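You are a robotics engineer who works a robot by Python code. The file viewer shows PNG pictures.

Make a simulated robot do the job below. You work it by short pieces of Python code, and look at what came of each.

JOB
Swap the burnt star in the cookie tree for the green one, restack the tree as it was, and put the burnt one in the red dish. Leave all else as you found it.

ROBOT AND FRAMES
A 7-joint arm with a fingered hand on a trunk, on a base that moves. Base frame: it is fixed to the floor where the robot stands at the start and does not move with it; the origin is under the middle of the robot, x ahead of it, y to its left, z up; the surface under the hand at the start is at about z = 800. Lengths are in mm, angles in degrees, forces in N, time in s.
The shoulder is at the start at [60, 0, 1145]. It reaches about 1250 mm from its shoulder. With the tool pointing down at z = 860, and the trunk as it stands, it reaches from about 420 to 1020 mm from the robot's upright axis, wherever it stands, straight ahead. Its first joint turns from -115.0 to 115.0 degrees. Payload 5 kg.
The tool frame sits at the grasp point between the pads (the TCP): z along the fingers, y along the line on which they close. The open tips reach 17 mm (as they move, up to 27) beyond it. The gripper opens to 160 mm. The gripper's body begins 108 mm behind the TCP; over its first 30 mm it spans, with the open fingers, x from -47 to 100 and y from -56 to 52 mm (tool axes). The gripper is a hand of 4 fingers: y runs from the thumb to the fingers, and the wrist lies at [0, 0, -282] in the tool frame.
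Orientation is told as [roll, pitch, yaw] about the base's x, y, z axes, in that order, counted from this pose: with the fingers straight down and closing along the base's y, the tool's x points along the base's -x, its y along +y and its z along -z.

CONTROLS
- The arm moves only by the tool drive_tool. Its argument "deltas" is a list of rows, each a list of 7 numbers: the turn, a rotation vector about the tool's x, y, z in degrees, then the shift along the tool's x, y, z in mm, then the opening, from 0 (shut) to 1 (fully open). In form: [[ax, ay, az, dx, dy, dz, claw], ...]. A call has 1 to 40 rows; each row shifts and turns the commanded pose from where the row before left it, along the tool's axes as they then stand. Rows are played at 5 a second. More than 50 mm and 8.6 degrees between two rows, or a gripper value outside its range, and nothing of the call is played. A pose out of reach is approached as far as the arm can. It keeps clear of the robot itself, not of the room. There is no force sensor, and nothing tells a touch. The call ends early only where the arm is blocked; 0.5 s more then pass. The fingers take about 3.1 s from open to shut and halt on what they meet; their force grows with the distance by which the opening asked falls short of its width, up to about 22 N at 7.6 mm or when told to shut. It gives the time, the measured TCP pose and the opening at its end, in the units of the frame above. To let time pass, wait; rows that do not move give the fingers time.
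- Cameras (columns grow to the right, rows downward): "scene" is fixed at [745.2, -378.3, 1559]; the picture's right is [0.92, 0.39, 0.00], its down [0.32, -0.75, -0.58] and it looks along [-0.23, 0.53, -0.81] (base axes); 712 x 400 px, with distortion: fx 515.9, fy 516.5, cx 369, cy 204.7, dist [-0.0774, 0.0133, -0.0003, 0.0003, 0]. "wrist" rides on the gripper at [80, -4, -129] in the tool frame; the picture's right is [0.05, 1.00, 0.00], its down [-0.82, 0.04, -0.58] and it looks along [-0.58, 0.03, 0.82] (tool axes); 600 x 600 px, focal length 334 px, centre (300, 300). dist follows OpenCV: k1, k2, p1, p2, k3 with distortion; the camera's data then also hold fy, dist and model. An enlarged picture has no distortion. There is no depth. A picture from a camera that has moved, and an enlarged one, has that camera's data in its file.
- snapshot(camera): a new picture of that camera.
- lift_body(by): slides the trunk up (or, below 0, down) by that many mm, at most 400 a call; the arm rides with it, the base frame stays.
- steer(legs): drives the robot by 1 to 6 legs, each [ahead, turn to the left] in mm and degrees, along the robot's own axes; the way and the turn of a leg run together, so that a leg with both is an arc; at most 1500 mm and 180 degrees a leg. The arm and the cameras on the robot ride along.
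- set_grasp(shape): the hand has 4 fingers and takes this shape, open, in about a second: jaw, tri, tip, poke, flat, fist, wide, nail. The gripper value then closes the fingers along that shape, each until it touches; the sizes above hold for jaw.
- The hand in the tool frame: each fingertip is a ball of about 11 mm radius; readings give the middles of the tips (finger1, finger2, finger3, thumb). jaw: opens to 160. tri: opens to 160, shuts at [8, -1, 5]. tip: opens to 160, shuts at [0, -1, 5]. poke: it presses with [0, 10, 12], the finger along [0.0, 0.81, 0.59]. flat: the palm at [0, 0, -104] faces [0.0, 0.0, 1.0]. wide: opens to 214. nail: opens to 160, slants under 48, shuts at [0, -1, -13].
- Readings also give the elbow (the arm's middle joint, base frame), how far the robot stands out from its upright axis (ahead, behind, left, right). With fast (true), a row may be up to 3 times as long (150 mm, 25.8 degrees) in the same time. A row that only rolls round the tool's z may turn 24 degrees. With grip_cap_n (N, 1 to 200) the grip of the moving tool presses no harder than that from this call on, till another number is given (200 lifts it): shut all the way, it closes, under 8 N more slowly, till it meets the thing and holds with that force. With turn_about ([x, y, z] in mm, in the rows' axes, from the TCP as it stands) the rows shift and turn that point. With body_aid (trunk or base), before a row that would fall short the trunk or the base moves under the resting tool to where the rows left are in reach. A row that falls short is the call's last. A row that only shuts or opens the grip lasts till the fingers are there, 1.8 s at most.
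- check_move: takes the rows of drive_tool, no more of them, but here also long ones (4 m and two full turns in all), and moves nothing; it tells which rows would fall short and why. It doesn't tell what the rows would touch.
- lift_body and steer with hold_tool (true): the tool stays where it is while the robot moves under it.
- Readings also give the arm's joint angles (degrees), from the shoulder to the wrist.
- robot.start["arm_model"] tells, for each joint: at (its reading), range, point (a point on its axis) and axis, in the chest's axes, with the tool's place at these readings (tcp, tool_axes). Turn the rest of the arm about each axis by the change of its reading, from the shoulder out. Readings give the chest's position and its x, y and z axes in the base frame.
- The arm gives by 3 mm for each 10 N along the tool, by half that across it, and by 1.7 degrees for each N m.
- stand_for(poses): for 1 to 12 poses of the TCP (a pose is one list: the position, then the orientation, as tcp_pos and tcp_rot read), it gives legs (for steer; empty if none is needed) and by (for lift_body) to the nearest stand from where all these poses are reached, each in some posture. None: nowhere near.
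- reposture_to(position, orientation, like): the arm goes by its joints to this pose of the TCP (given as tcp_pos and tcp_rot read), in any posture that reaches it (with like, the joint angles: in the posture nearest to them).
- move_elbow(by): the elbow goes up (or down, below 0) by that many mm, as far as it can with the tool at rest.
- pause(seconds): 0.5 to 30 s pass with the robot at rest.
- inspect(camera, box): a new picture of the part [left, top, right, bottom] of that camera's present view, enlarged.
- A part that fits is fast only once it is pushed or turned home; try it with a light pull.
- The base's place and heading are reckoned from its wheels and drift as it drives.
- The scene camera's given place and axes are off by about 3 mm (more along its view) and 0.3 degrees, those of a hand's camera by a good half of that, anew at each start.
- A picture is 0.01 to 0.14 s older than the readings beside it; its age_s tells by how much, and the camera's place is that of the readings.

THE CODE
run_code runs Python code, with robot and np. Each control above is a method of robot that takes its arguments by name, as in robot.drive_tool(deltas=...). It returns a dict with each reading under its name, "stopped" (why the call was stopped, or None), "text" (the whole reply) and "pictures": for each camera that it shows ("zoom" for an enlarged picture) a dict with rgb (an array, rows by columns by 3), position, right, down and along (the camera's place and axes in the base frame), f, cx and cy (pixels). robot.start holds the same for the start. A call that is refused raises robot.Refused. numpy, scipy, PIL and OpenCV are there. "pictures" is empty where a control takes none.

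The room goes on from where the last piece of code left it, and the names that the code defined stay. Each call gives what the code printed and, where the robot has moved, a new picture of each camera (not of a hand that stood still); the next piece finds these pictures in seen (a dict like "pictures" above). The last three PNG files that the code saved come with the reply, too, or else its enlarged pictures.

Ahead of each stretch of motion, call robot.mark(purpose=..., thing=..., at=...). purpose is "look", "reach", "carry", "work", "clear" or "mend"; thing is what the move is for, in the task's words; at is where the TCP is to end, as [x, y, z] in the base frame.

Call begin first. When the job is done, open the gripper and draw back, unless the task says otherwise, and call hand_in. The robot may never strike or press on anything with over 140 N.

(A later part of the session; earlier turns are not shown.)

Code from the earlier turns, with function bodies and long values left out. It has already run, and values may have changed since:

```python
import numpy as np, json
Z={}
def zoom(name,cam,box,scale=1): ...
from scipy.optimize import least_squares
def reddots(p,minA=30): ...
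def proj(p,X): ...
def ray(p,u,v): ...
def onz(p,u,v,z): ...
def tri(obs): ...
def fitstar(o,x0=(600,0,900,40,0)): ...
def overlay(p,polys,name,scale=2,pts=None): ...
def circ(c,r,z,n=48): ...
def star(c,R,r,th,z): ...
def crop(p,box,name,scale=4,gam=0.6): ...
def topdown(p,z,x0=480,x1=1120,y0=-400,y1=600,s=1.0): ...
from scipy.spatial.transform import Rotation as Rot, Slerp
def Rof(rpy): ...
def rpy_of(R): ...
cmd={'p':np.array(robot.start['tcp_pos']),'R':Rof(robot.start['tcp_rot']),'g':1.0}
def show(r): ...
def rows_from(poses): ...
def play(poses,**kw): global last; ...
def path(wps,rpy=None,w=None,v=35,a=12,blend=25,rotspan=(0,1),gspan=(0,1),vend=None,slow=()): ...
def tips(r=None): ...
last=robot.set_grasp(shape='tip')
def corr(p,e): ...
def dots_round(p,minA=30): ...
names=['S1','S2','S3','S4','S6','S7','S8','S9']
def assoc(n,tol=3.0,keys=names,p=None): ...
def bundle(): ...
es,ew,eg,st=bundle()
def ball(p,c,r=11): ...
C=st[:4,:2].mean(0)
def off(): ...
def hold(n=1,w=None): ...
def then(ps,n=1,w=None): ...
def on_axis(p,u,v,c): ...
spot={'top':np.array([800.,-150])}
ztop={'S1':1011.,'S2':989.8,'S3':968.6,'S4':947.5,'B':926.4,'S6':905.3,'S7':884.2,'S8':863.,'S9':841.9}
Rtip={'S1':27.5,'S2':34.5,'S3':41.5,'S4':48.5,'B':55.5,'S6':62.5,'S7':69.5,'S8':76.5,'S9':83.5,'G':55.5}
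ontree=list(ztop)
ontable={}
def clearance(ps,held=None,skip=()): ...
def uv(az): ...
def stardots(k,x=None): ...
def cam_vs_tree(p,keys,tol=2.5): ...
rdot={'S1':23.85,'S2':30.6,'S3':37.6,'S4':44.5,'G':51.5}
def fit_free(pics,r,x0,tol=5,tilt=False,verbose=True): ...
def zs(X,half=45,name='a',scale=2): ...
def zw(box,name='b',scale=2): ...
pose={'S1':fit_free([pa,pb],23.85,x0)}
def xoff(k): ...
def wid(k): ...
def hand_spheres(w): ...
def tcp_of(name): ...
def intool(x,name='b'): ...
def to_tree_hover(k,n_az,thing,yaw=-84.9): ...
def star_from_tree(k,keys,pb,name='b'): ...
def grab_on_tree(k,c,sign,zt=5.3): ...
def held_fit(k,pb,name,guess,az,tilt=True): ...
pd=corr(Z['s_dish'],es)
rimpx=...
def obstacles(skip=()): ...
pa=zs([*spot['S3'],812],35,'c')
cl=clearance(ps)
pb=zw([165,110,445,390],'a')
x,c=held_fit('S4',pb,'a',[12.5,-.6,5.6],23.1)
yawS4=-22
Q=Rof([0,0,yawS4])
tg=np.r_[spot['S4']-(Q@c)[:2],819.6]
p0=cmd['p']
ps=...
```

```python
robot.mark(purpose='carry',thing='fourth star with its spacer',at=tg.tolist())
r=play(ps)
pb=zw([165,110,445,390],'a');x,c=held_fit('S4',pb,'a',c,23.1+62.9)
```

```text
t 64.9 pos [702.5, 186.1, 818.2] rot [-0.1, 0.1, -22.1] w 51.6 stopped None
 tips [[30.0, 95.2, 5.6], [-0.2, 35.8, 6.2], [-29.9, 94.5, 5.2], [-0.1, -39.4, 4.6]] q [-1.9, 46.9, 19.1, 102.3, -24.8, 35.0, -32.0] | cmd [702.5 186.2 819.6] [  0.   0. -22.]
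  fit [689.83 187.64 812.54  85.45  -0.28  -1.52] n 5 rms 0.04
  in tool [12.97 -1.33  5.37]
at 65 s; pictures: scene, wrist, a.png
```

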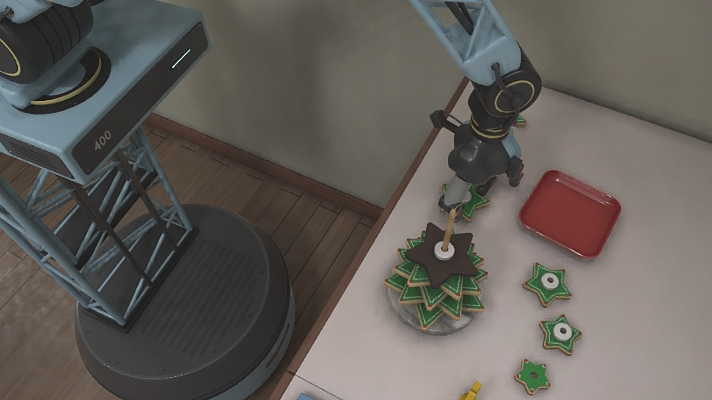

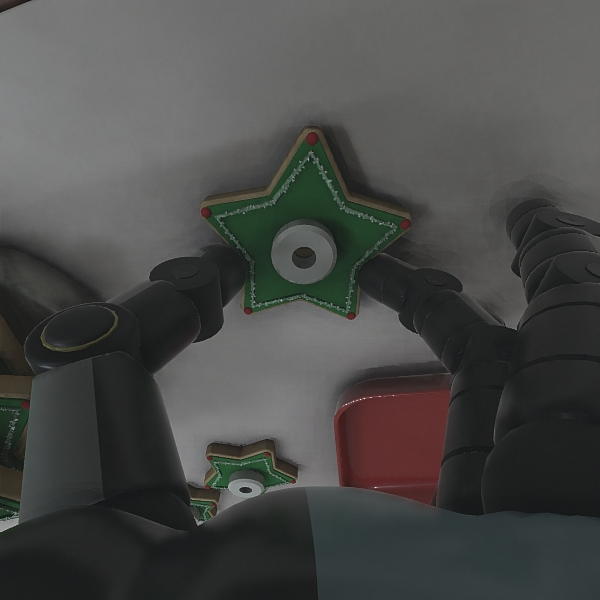

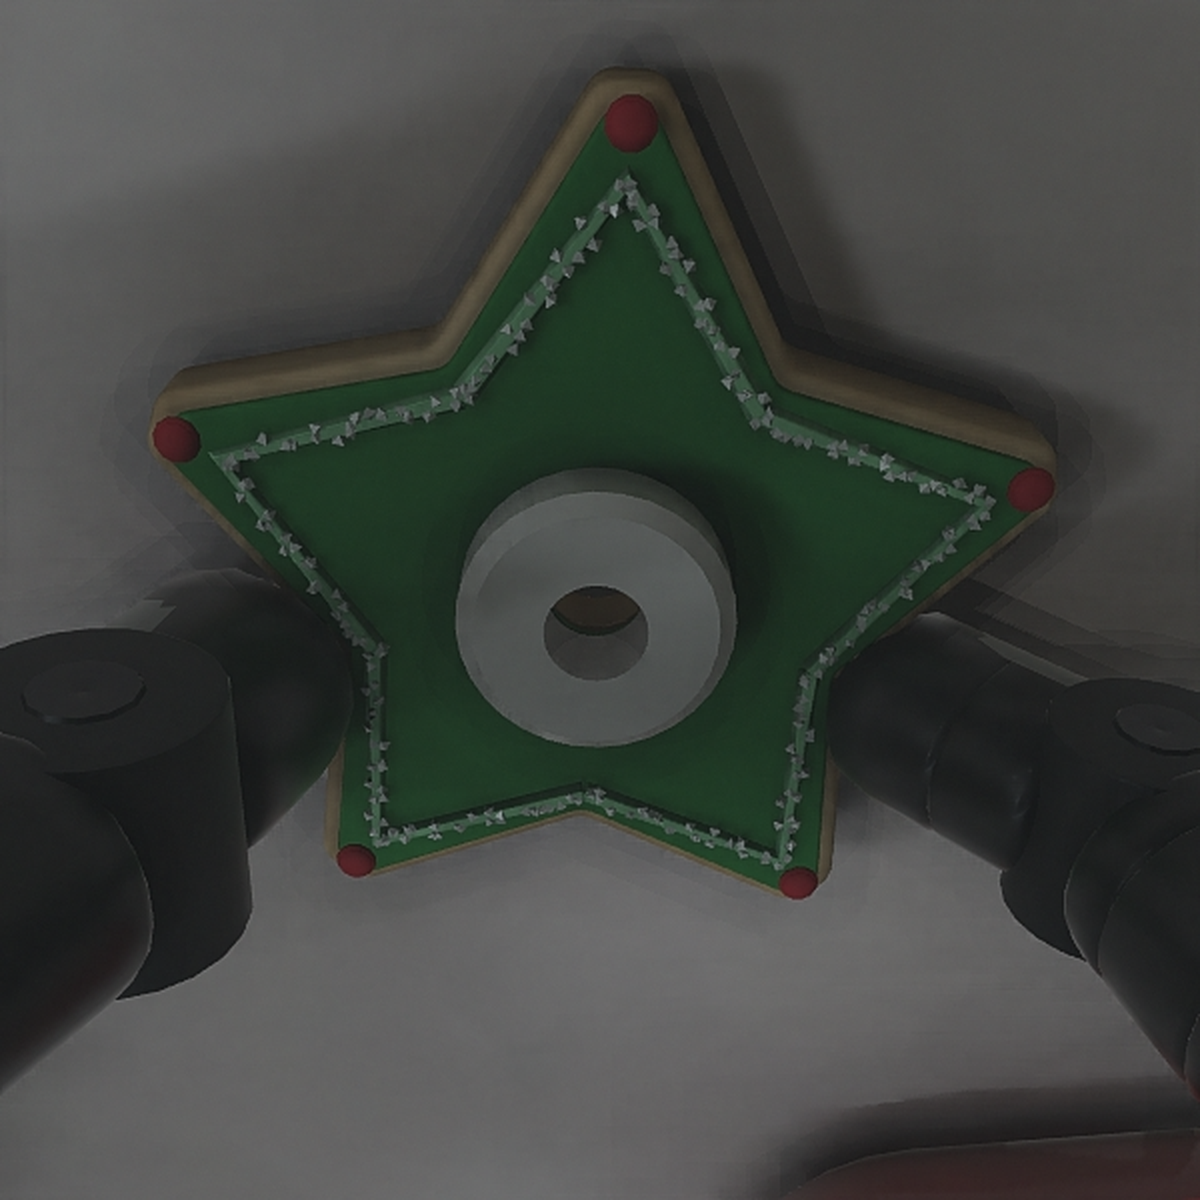

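```python
Z['w_hand']=robot.snapshot(camera='wrist')['pictures']['wrist'];hand_tips=np.array(last['fingertips'])
pk=zw([330,170,600,440],'w_kn')
ps_k=zs([720,230,850],45,'s_kn')
robot.mark(purpose='clear',thing='fourth star with its spacer',at=[702,186,860])
r=play(hold(1,66))
pb=zw([165,110,445,390],'a',1);x,c=held_fit('S4',pb,'a',[13,-1,8],85.5)
pose['S4']=fit_free([pb],rdot['S4'],x[:4]);ontable['S4']=(pose['S4'][:2],48.5,821)
pB=zs([700,0,935],40,'s_B')
import os;os.utime('w_kn.png');os.utime('s_kn.png')
```

```text
t 66.4 pos [702.1, 184.5, 817.3] rot [0.0, 0.1, -22.1] w 68.3 stopped None
 tips [[29.9, 122.6, -13.0], [0.1, 45.1, 5.9], [-30.7, 122.8, -13.4], [-0.1, -46.9, 4.2]] q [-1.7, 46.9, 19.2, 102.5, -24.8, 34.8, -32.1] | cmd [702.5 186.2 819.6] [  0.   0. -22.]
  fit [691.08 188.01 810.58  85.36  -0.07   0.09] n 5 rms 0.04
  in tool [12.77 -1.36  6.97]
  fit [691.08 188.01 810.58  85.38] n 5 rms 0.04
at 66 s; pictures: scene, wrist, s_B.png, s_kn.png, w_kn.png
```

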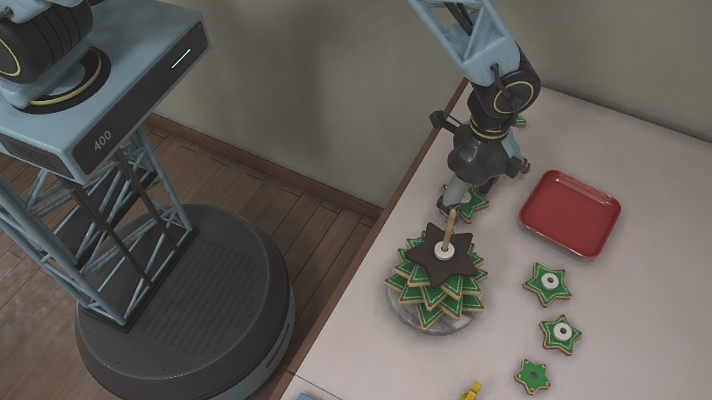

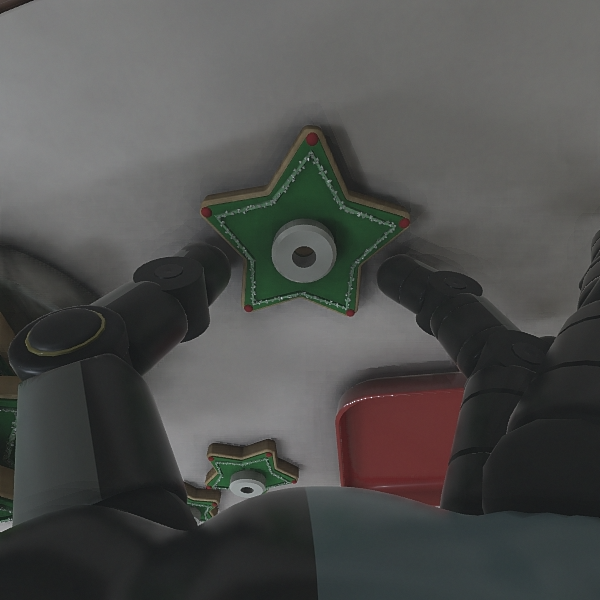

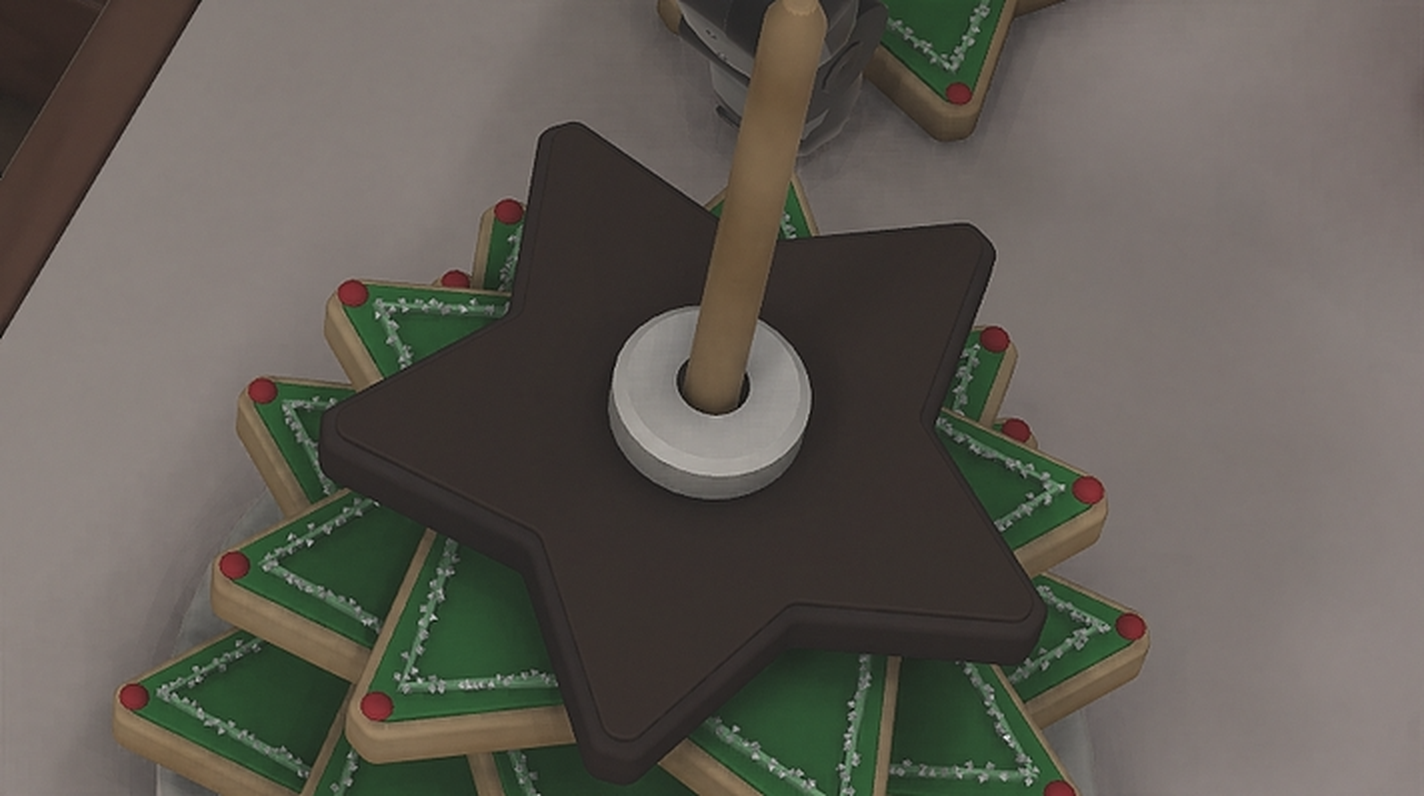

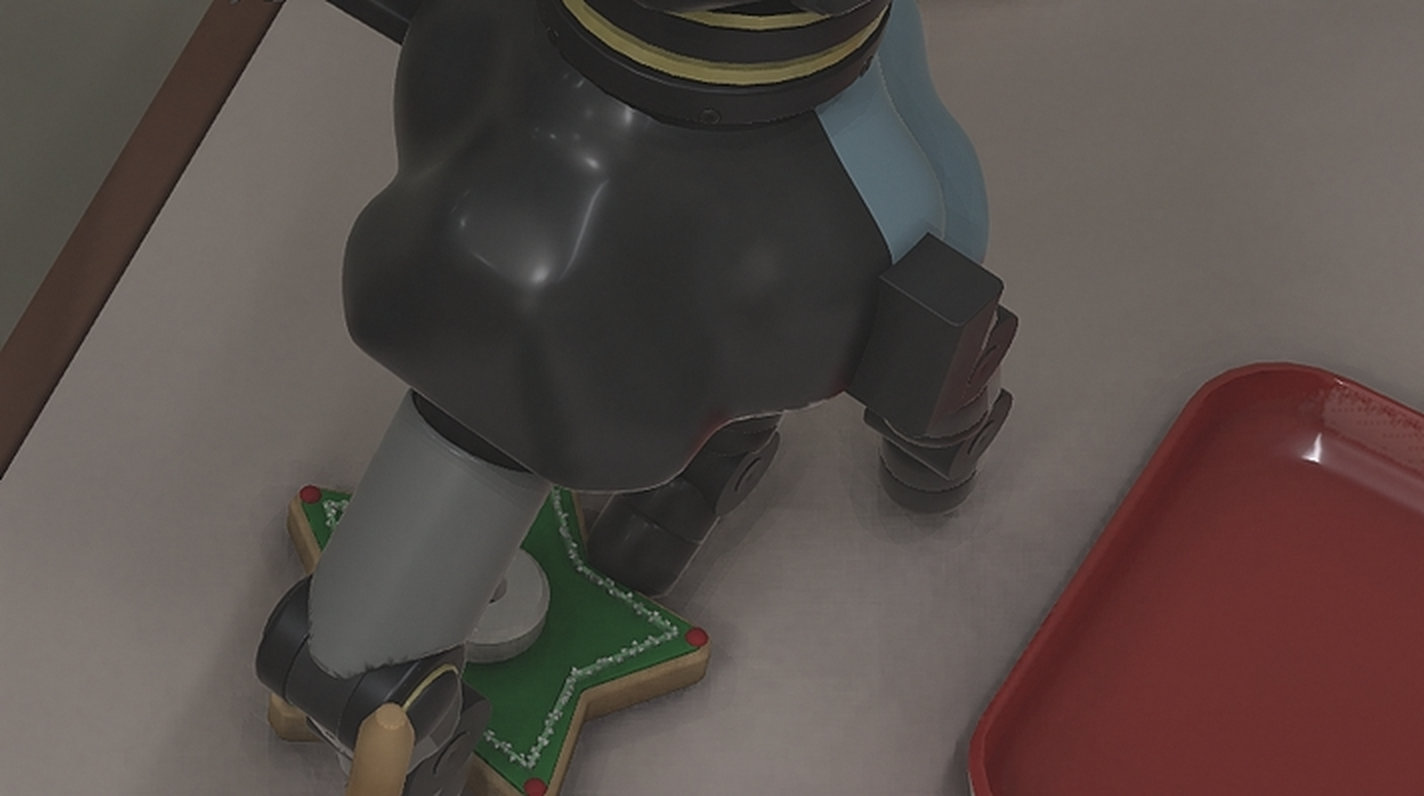

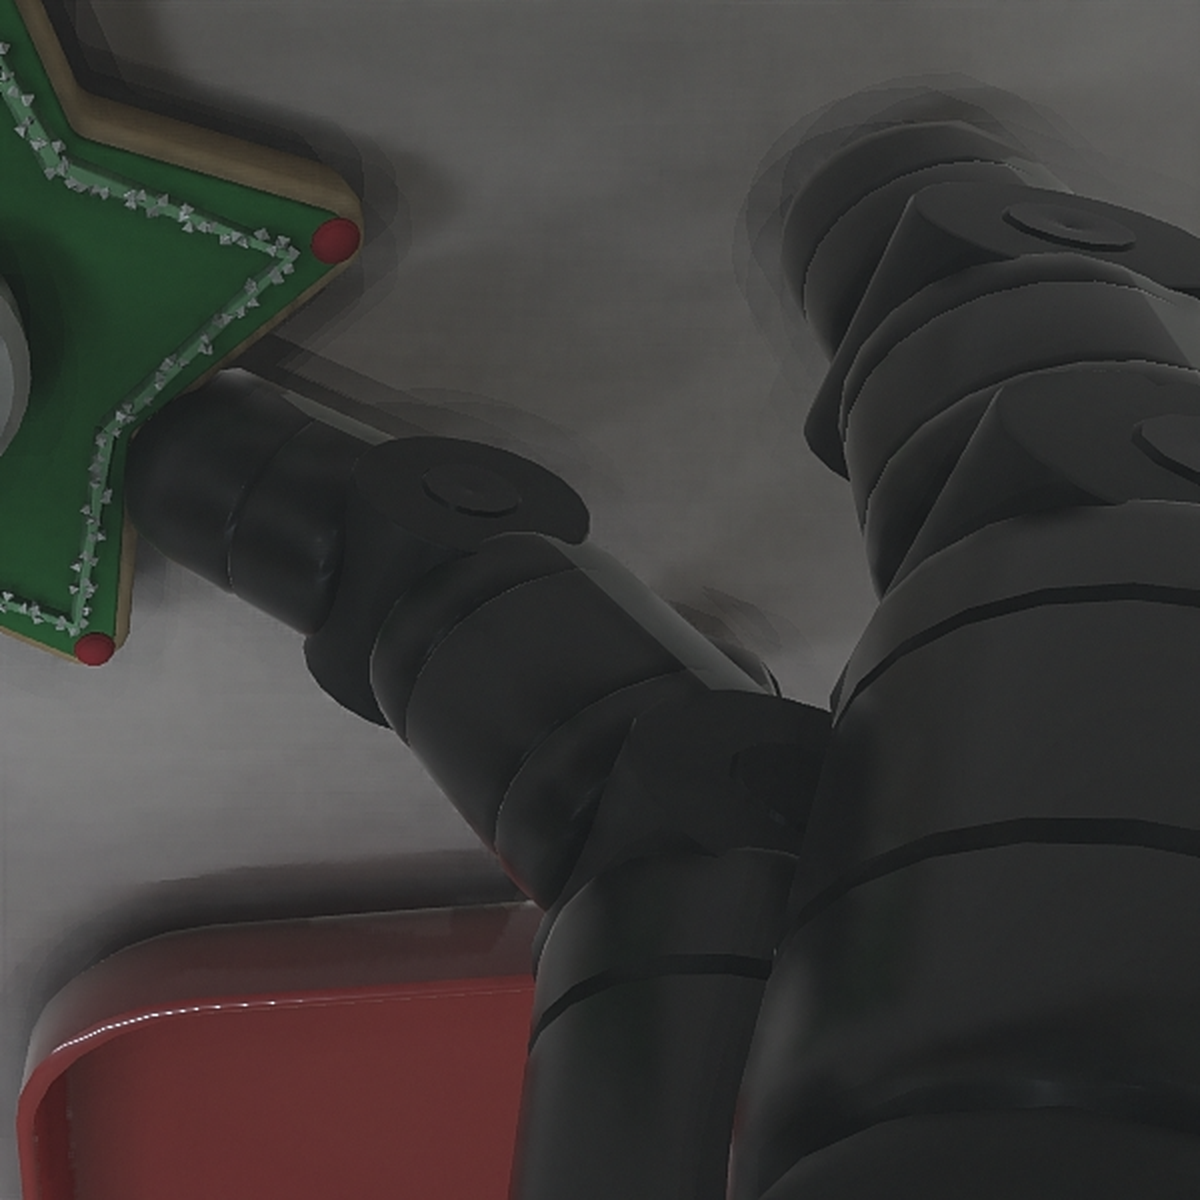

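```python
def tool_pt(name,u,v,xplane):
    p=corr(Z[name],ew);t,R=tcp_of(name);o=R.T@(p['position']-t);d=R.T@ray(p,u,v);return (o+d*(xplane-o[0])/d[0]).round(1)
print('finger distal joint w51',tool_pt('w_kn',472/2,492/2,12.5),'edge',tool_pt('w_kn',588/2,525/2,12.5),tool_pt('w_kn',440/2,437/2,12.5),'mid joint',tool_pt('w_kn',790/2,790/2,13.5))
print('spare distal joint',tool_pt('w_kn',1068/2,226/2,42.5),tool_pt('w_kn',915/2,195/2,42.5))
Z['w_open']=seen['wrist']
print('w68: finger joint',tool_pt('w_open',460,283,12.5),'thumb joint',tool_pt('w_open',172,270,14),'thumb mid',tool_pt('w_open',68,331,16))
print('w51: thumb joint',tool_pt('w_hand',184,271,14),'thumb mid',tool_pt('w_hand',83,328,16))
# dish: rounded square rim fitted in three views
def rrect(x,n=12,inset=0,z=None):
    cx,cy,zz,a,b,rc,th=x;a-=inset;b-=inset;rc=max(rc-inset,1);P=[]
    for k,(sx,sy) in enumerate([(1,1),(-1,1),(-1,-1),(1,-1)]):
        t=np.radians(90*k+np.linspace(0,90,n));P.append(np.stack([sx*(a-rc)+rc*np.cos(t),sy*(b-rc)+rc*np.sin(t)],-1))
    P=np.concatenate(P);c,s=np.cos(np.radians(th)),np.sin(np.radians(th));P=P@np.array([[c,s],[-s,c]])+[cx,cy]
    return np.c_[P,np.full(len(P),zz if z is None else z)]
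def rr_sd(x,P):
    cx,cy,zz,a,b,rc,th=x;c,s=np.cos(np.radians(th)),np.sin(np.radians(th));L=(np.atleast_2d(P)[:,:2]-[cx,cy])@np.array([[c,-s],[s,c]])
    q=np.abs(L)-[a-rc,b-rc];return np.linalg.norm(np.maximum(q,0),axis=1)+np.minimum(q.max(1),0)-rc
pdw=corr(Z['w_dish'],ew)
O=[(pd,u/2,v/2) for u,v in rimpx]+[(pk,u/2,v/2) for u,v in [(520,975),(350,990),(180,1003),(100,1025),(40,1062),(18,1120),(22,1190)]]+[(pdw,u,v) for u,v in [(103,3),(130,29),(300,112),(440,172),(480,170),(520,143),(595,25)]]
s=least_squares(lambda x:rr_sd(x,np.array([onz(p,u,v,x[2]) for p,u,v in O])),[874,227,822,75,75,25,-12],loss='soft_l1');dish=s.x;print(dish.round(1),s.fun.round(1))
overlay(pd,[rrect(dish),rrect(dish,inset=10,z=803),rrect(dish,inset=8,z=800)],'o1.png')
overlay(pdw,[rrect(dish),rrect(dish,inset=10,z=803)],'o2.png')
overlay(pB,[star(C,59,31.5,59.1,925),circ(C,14,935)],'o3.png')
```

```text
finger distal joint w51 [ 12.5  50.9 -16.9] edge [ 12.5  59.5 -21.5] [12.5 51.1 -7. ] mid joint [ 13.5  59.3 -55.7]
spare distal joint [ 42.5  83.7 -25.3] [ 42.5  75.1 -20.3]
w68: finger joint [ 12.5  60.1 -17.8] thumb joint [ 14.  -51.3 -20.3] thumb mid [ 16.  -67.6 -58.7]
w51: thumb joint [ 14.  -46.8 -20.6] thumb mid [ 16.  -64.3 -57.2]
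[874.7 229.6 818.4  74.1  74.6  24.  -12.5] [ 0.1  0.5  0.3 -0.4 -0.1 -0.  -0.1  0.  -0.  -0.5  0.3  0.   0.2  0.4  0.8 -0.4 -0.3 -0.3  0.3  0.   0.2 -0.2 -0.2 -0.3  0.6  0.4  0.8 -0.4 -1.3 -0.   0.1
  0.3  0.1 -2.7]
at 66 s; pictures: o1.png, o2.png, o3.png
```

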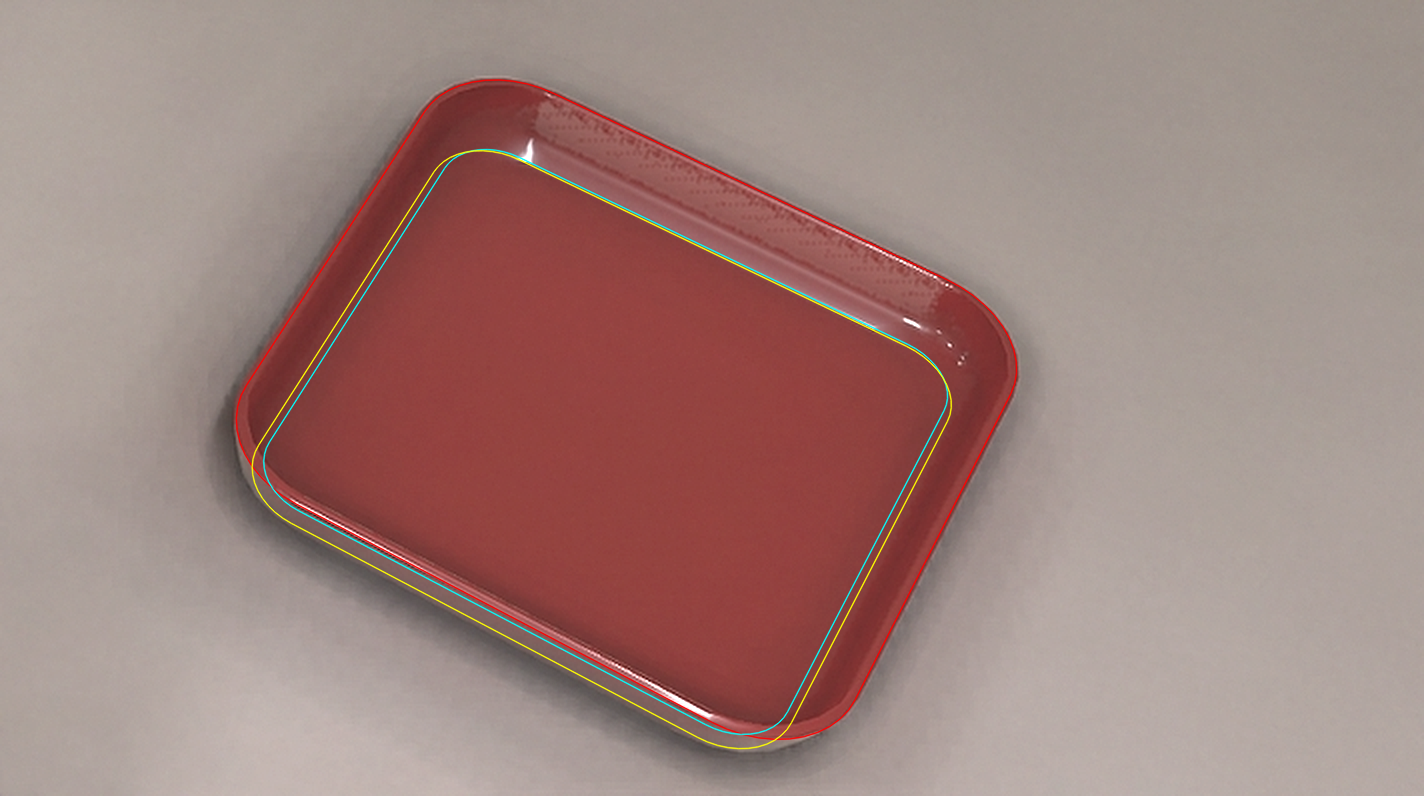

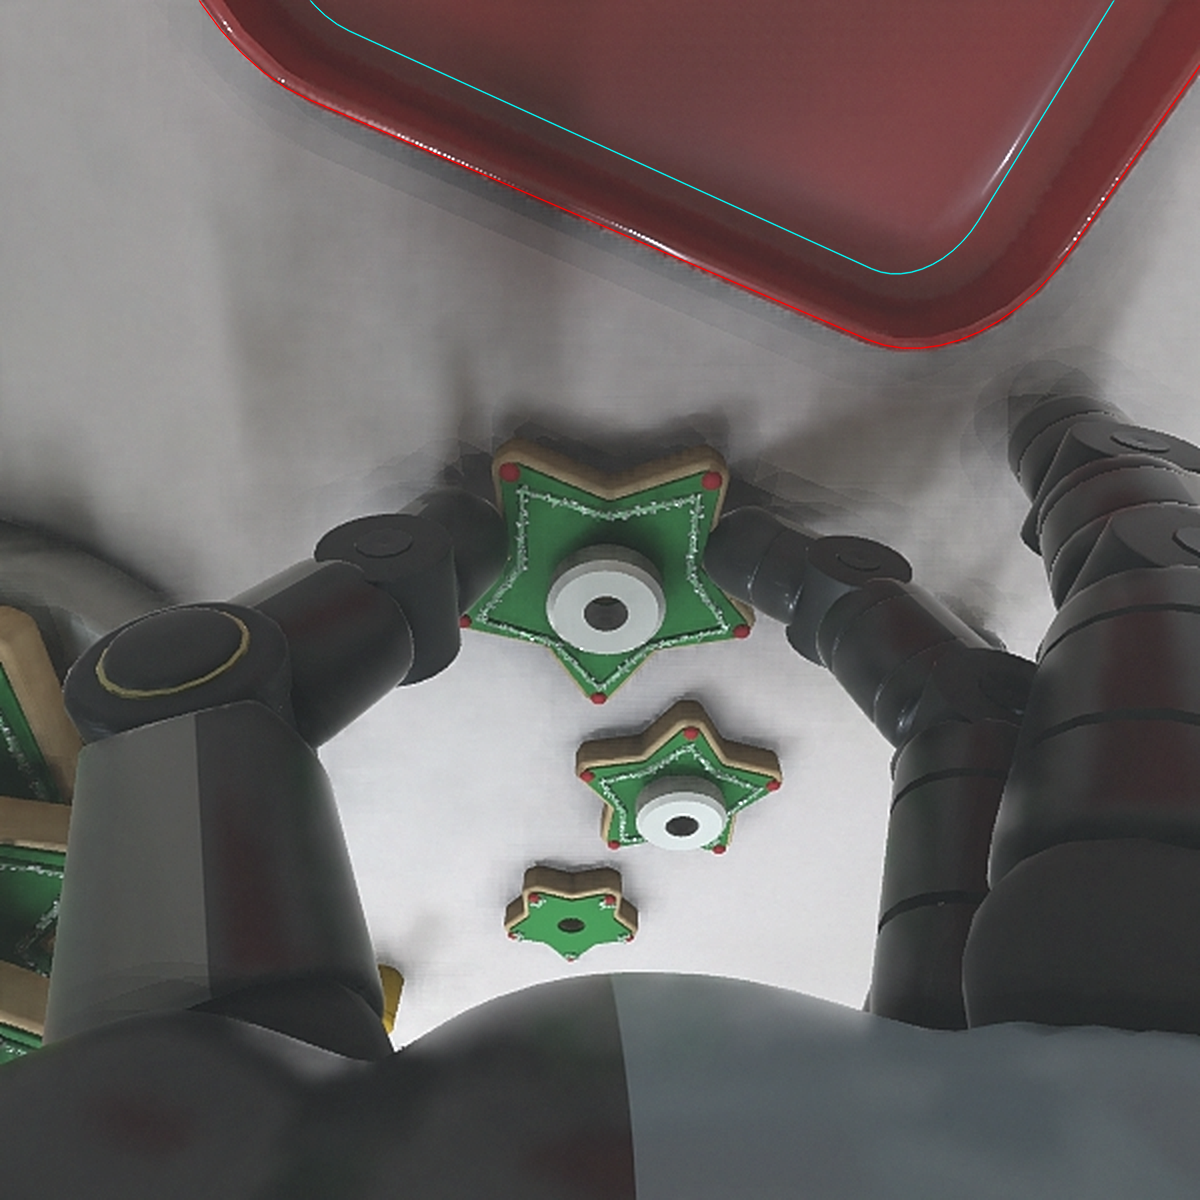

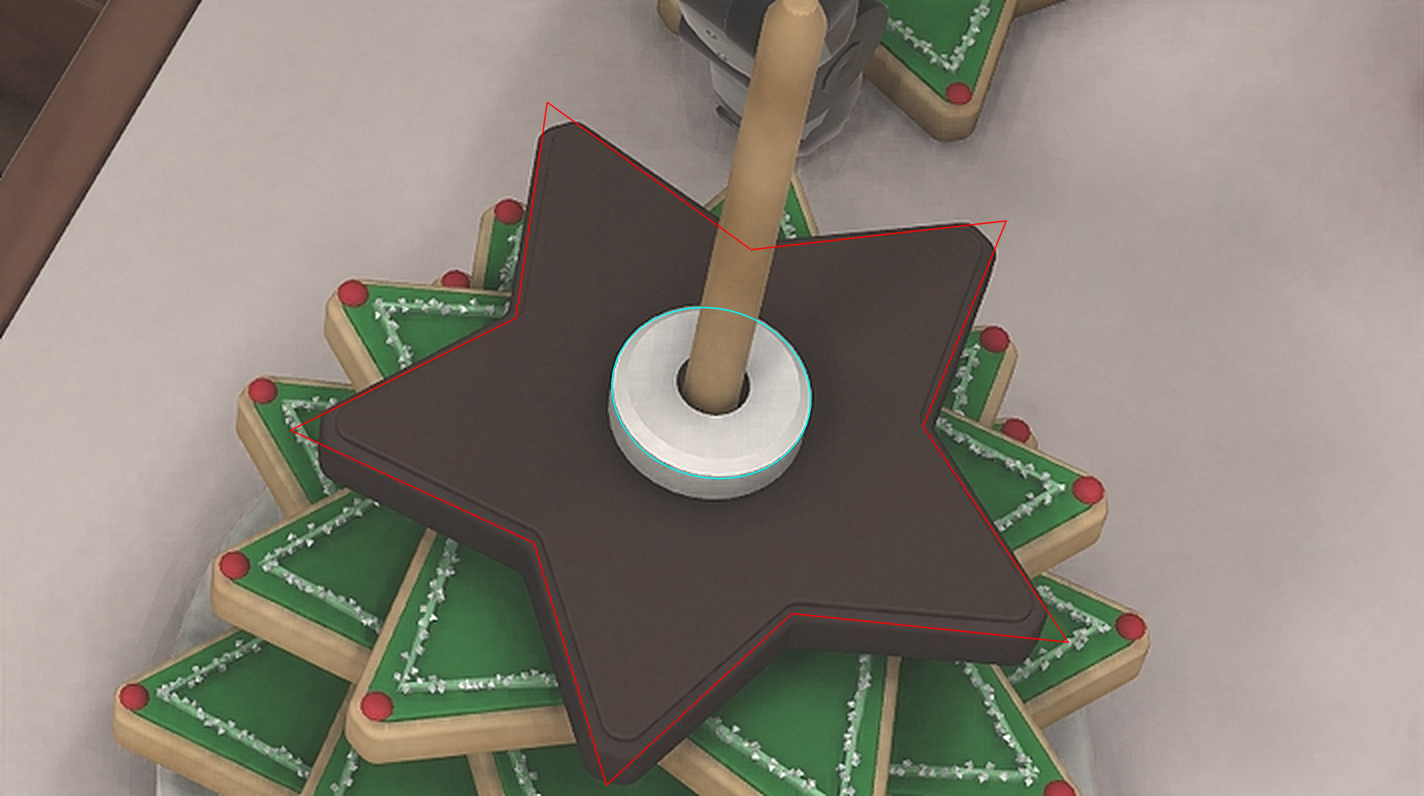

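```python
def hand_spheres(w):
    h=w/2
    return np.array([[0,-(h+13),4,13],[0,-min(h+19,92),-20,15],[0,-min(h*.5+51,90),-58,17],[0,-50,-100,20],
      [0,h+10,6,11],[0,min(h+26,90),-17,12],[0,min(h+34,88),-55,14],[0,50,-95,15],
      [30,123,-13,12],[-30,123,-13,12],[30,95,-45,14],[-30,95,-45,14],[30,65,-85,14],[-30,65,-85,14],
      [30,108,-2,12],[-30,108,-2,12],[30,94,5,12],[-30,94,5,12],[30,84,-25,12],[-30,84,-25,12],[0,0,-168,62],[82,-4,-135,22]],float)
rimd=rrect(dish,inset=1.3);rimd=np.concatenate([np.linspace(rimd[i],rimd[(i+1)%len(rimd)],max(1,int(np.linalg.norm(rimd[i]-rimd[(i+1)%len(rimd)])/5)),endpoint=False) for i in range(len(rimd))])
def obstacles(skip=()):
    ob=[('rod',C,4,1031.5)]+[('dish',q[:2],1.5,819) for q in rimd]
    ob+=[(k,C,Rtip[k],ztop[k]+3) for k in ontree]+[(k,c,r,z) for k,(c,r,z) in ontable.items()]
    return [o for o in ob if o[0] not in skip]
tg=np.r_[C+xoff('B')*uv(95.1),ztop['B']+25]
robot.mark(purpose='reach',thing='burnt star',at=[tg[0],tg[1],934])
p0=cmd['p']
# come in from the +y side with the rod between thumb and finger, so there is no need to climb over it
ps=path([[p0[0],p0[1],975],[tg[0]-4,tg[1]+45,975],[tg[0],tg[1],968],tg],rpy=[0,0,-84.9],w=wid('B')+17,v=40,blend=[90,25,12],gspan=(0.2,0.7),slow=[(0,8,6)],rotspan=(0.1,0.68))
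print(len(ps),clearance(ps));print([(q.round(0).tolist(),round(rpy_of(Q)[2])) for q,Q,_ in ps])
def dense(ps,n=4):
    out=[];prev=(cmd['p'],cmd['R'],cmd['g'])
    for cur in ps:
        sl=Slerp([0,1],Rot.from_matrix([prev[1],cur[1]]))
        for t in np.arange(1,n+1)/n: out.append((prev[0]*(1-t)+cur[0]*t,sl(t).as_matrix(),prev[2]*(1-t)+cur[2]*t))
        prev=cur
    return out
print(clearance(dense(ps)))
```

```text
16 {'rod': (26, 15), 'dish': (26, 0), 'B': (5, 15), 'S6': (26, 15), 'S8': (36, 0), 'sp': (27, 15), 'S4': (-13, 0)}
[([703.0, 186.0, 824.0], -22), ([703.0, 186.0, 831.0], -22), ([703.0, 186.0, 847.0], -22), ([703.0, 186.0, 873.0], -27), ([702.0, 186.0, 896.0], -35), ([702.0, 184.0, 916.0], -42), ([702.0, 180.0, 933.0], -50), ([702.0, 172.0, 949.0], -57), ([701.0, 161.0, 963.0], -65), ([700.0, 143.0, 972.0], -73), ([699.0, 120.0, 975.0], -80), ([697.0, 88.0, 975.0], -85), ([696.0, 51.0, 973.0], -85), ([698.0, 23.0, 970.0], -85), ([699.0, 13.0, 958.0], -85), ([699.0, 13.0, 951.0], -85)]
{'rod': (26, 63), 'dish': (25, 0), 'B': (5, 63), 'S6': (26, 63), 'S8': (35, 0), 'S9': (38, 0), 'sp': (27, 63), 'S4': (-13, 0)}
at 66 s; pictures: none, as the robot has not moved
```

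```python
r=play(ps)
pb=zw([150,70,450,370]);c=star_from_tree('B',names[4:],pb)
d,_,_=cam_vs_tree(pb,names[4:],3.0)
overlay(pb,[star(C+d[:2],59,31.5,59.1,925+d[2]),circ(C+d[:2],14,935+d[2])],'b.png')
pa=zs([700,0,990],60,'a')
```

```text
t 70.1 pos [698.7, 11.3, 949.7] rot [0.1, 0.0, -84.8] w 77.0 stopped None
 tips [[29.5, 125.2, -15.2], [0.5, 48.4, 5.3], [-29.7, 125.1, -14.4], [0.3, -51.6, 3.9]] q [4.3, 31.9, 6.9, 106.5, -5.5, 41.9, 0.5] | cmd [699.4  12.8 951.4] [  0.    0.  -84.9]
  tree shift [-0.56 -0.83 -0.89] 10 0.07 star in tool [-12.27  -0.36  22.13]
at 70 s; pictures: scene, wrist, b.png, a.png
```

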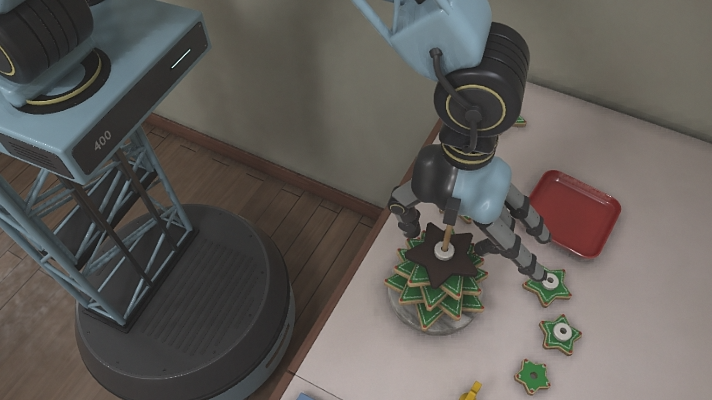

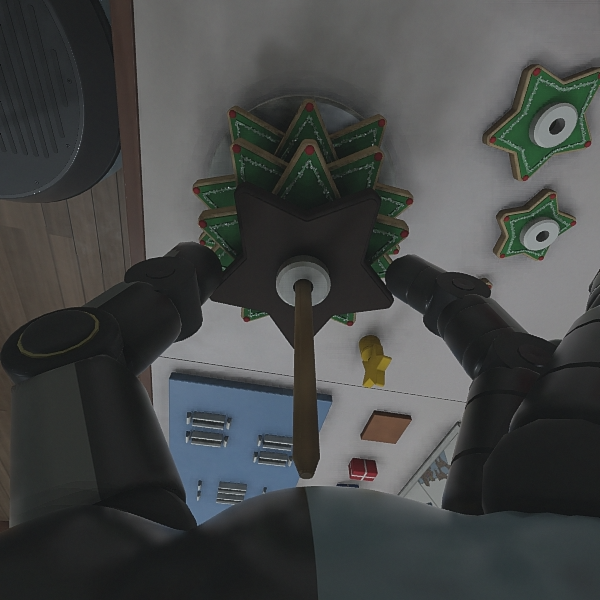

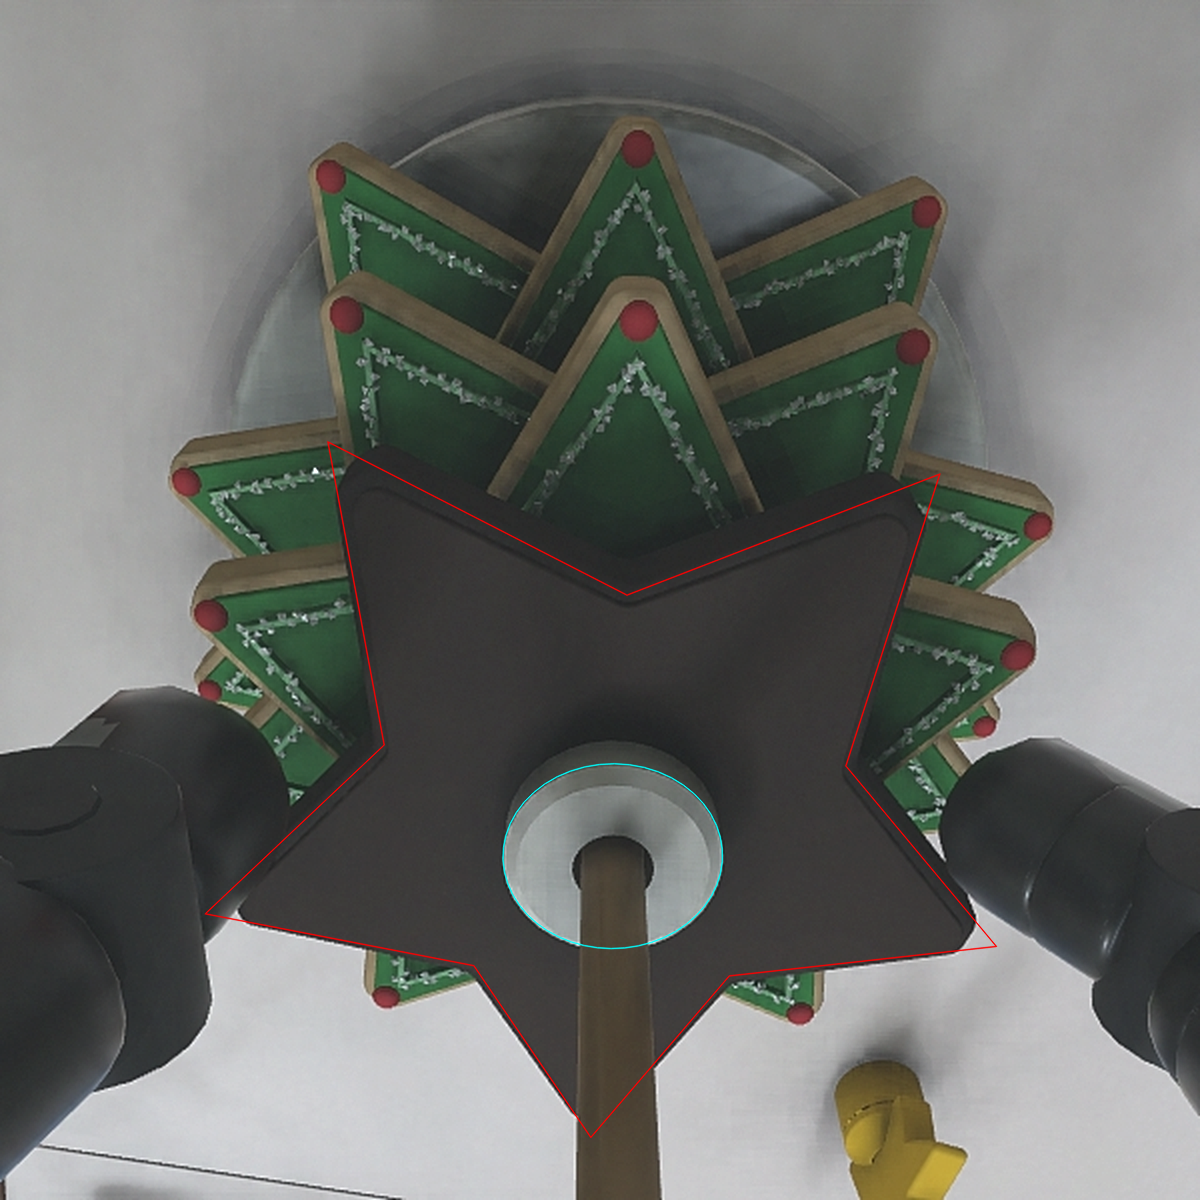

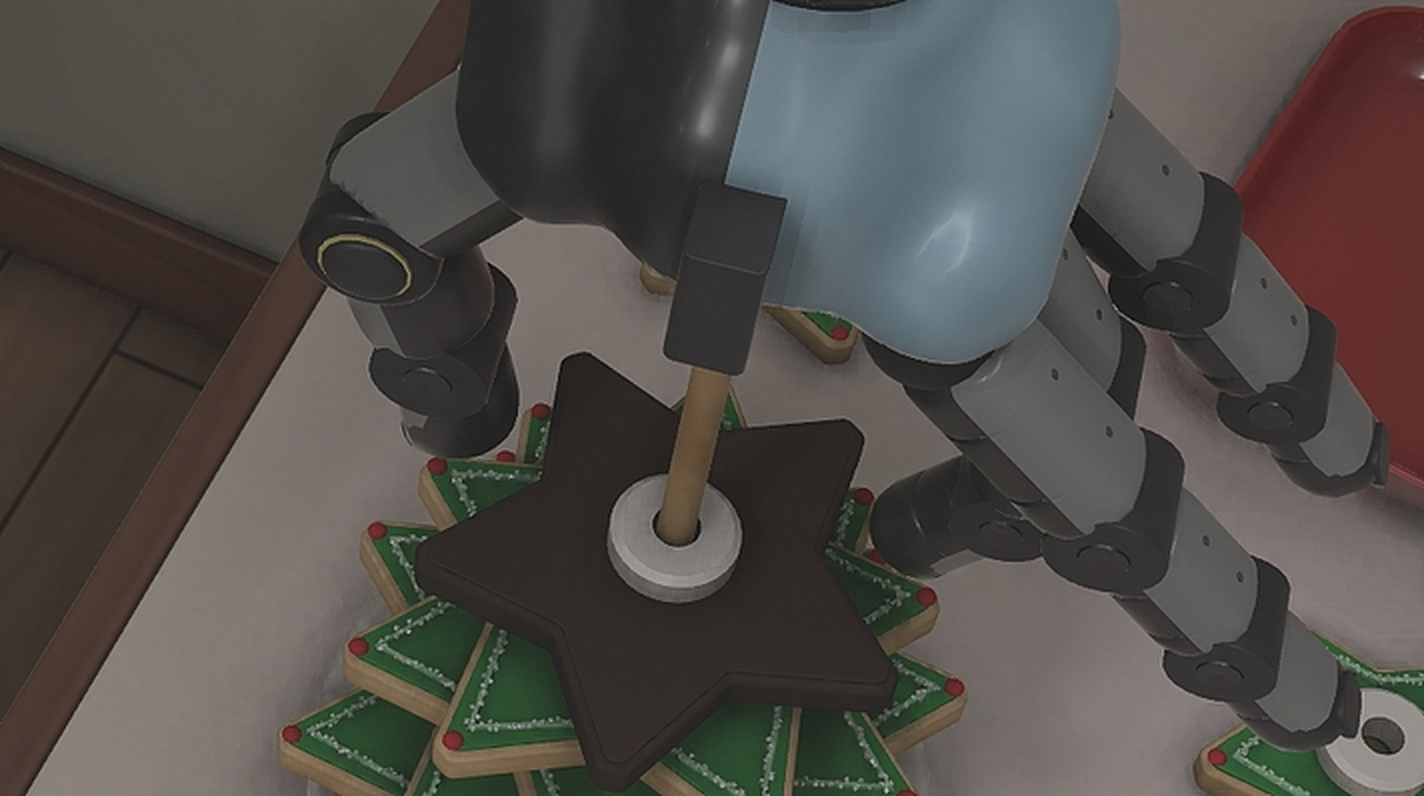

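```python
grab_on_tree('B',c,-1,zt=6.2)
pb=zw([150,130,450,430]);c=star_from_tree('B',names[4:],pb)
t,R=tcp_of('b')
ontree.remove('B');ztop['sp']=ztop['S6']+7.6
yawD=-102.5;Q=Rof([0,0,yawD]);cB=np.array([c[0],-0.9,c[2]])
Bc=dish[:2]+(Q@np.array([5,4+cB[1],0]))[:2];tg=np.r_[Bc-(Q@cB)[:2],846]
p0=cmd['p']
ps=path([[p0[0],p0[1],1064],[tg[0],tg[1],1064],tg],rpy=[0,0,yawD],v=40,blend=[12,150],slow=[(0,122,12)],rotspan=(0.25,0.8))
print(len(ps),clearance(dense(ps)[44:],held=([-13,0,18],56,59)),Bc,tg)
print([(q.round(0).tolist(),round(rpy_of(Q)[2])) for q,Q,_ in ps])
```

```text
target [699.5  14.1 935.5]
t 72.2 pos [699.6, 13.5, 933.0] rot [0.1, -0.1, -84.8] w 59.5 stopped None
 tips [[30.5, 109.3, -1.4], [-0.2, 40.2, 6.3], [-29.8, 107.8, -1.7], [-0.3, -41.9, 4.3]] q [4.0, 33.2, 6.7, 106.8, -5.8, 40.2, 0.8] | cmd [699.5  14.1 935.5] [  0.    0.  -84.9]
  tree shift [-0.39 -0.09  0.36] 4 0.06 star in tool [-13.28  -0.54   5.21]
25 {'rod': (11, 0), 'dish': (14, 55)} [878.78621049 233.84980388] [882.53919497 246.6202192  846.        ]
[([699.0, 14.0, 943.0], -85), ([699.0, 14.0, 954.0], -85), ([699.0, 14.0, 966.0], -85), ([699.0, 14.0, 978.0], -85), ([699.0, 14.0, 990.0], -85), ([699.0, 14.0, 1001.0], -85), ([699.0, 14.0, 1013.0], -85), ([699.0, 14.0, 1025.0], -85), ([699.0, 14.0, 1036.0], -85), ([699.0, 14.0, 1048.0], -85), ([701.0, 16.0, 1060.0], -85), ([712.0, 30.0, 1064.0], -85), ([732.0, 55.0, 1064.0], -86), ([756.0, 86.0, 1064.0], -88), ([780.0, 116.0, 1064.0], -90), ([804.0, 147.0, 1063.0], -93), ([828.0, 177.0, 1056.0], -96), ([850.0, 205.0, 1039.0], -98), ([867.0, 226.0, 1012.0], -100), ([877.0, 240.0, 977.0], -102), ([882.0, 246.0, 939.0], -102), ([883.0, 247.0, 900.0], -102), ([883.0, 247.0, 871.0], -102), ([883.0, 247.0, 853.0], -102), ([883.0, 247.0, 846.0], -102)]
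at 72 s; pictures: scene, wrist, b.png
```

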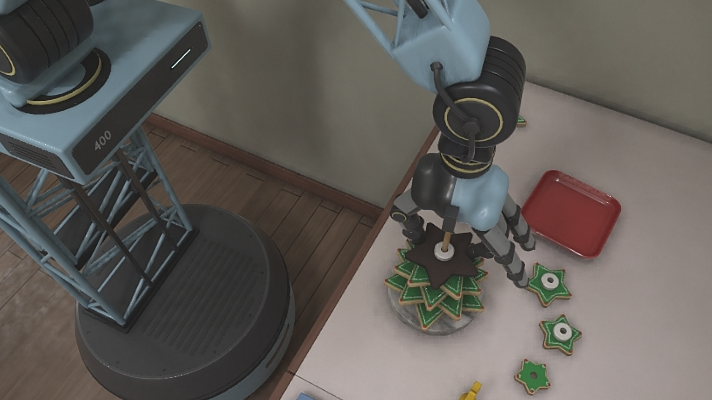

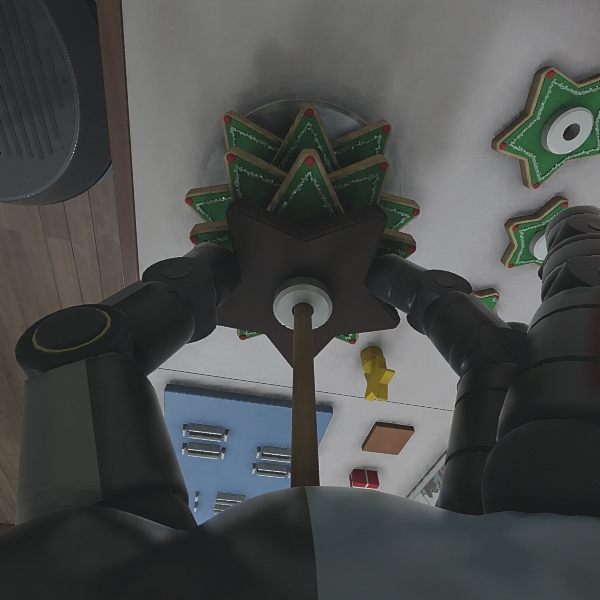

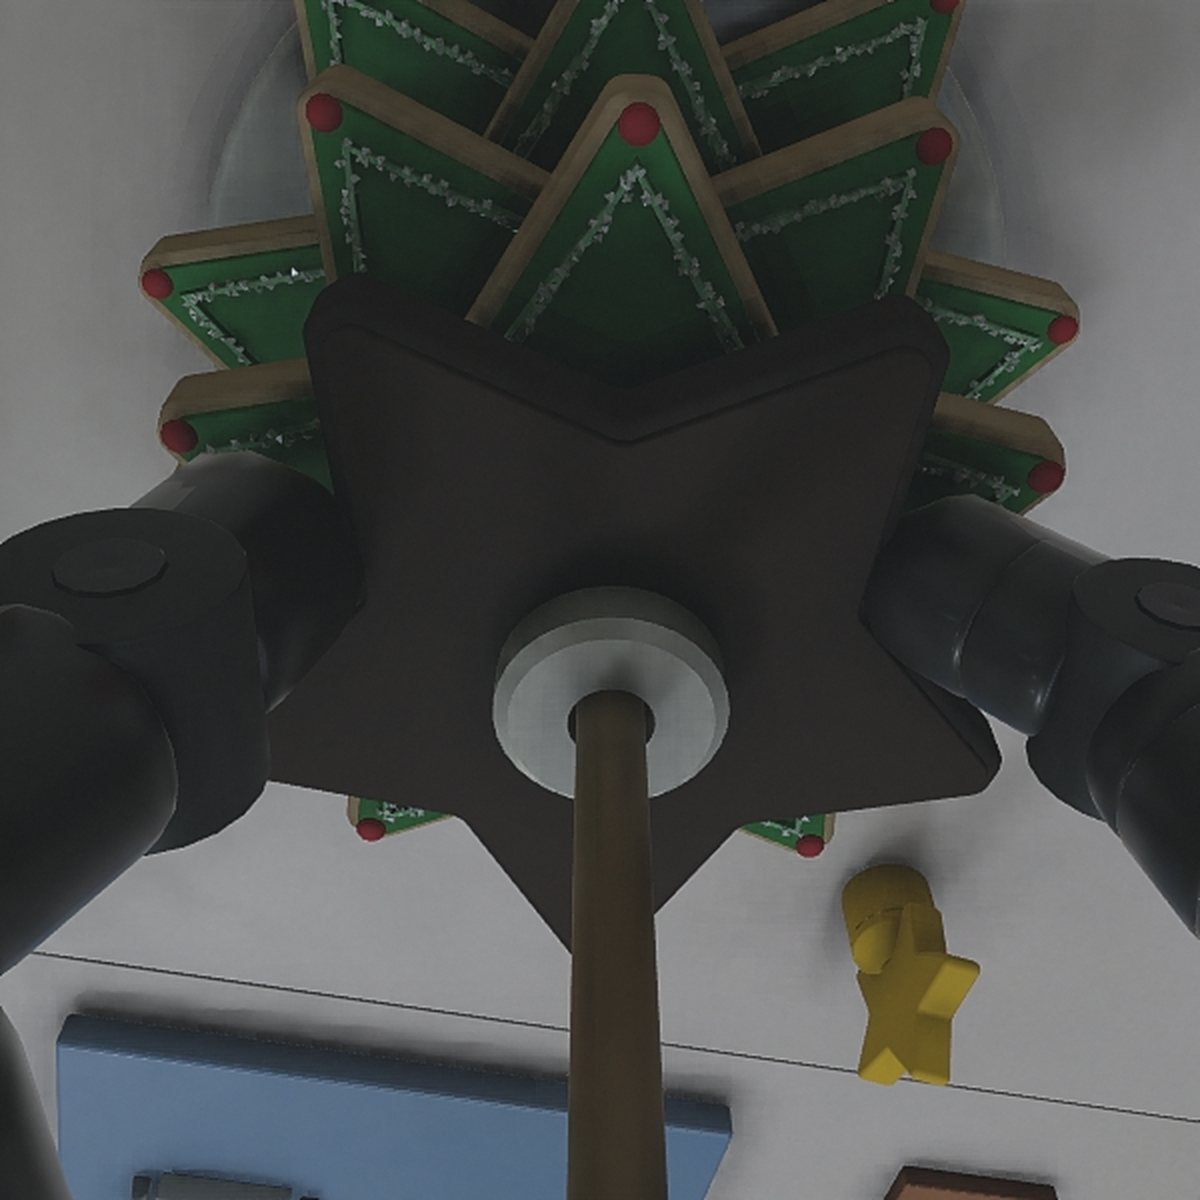

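```python
robot.mark(purpose='carry',thing='burnt star',at=[tg[0],tg[1],822])
r=play(ps)
pb=zw([60,40,600,580]);t,R=tcp_of('b');print(t.round(1))
overlay(pb,[rrect(dish),rrect(dish,inset=10,z=803)],'b.png')
pa=zs([890,230,830],55,'a')
T=tips();print(T.round(1),rr_sd(dish,T).round(1))
```

```text
t 77.8 pos [881.6, 246.3, 843.4] rot [-0.1, -0.1, -102.2] w 59.5 stopped None
 tips [[30.1, 95.5, 3.8], [-0.2, 40.2, 6.3], [-29.9, 94.0, 4.8], [-0.3, -41.9, 4.3]] q [-14.5, 60.6, 4.2, 64.4, -4.5, 55.3, 31.4] | cmd [882.5 246.6 846. ] [   0.     0.  -102.5]
[883.  245.4 842.7]
[[981.3 255.5 839.4]
 [920.8 237.6 837. ]
 [967.1 197.2 838.5]
 [840.6 254.9 839.2]] [ 24.4 -30.8  23.2 -35.4]
at 78 s; pictures: scene, wrist, b.png, a.png
```

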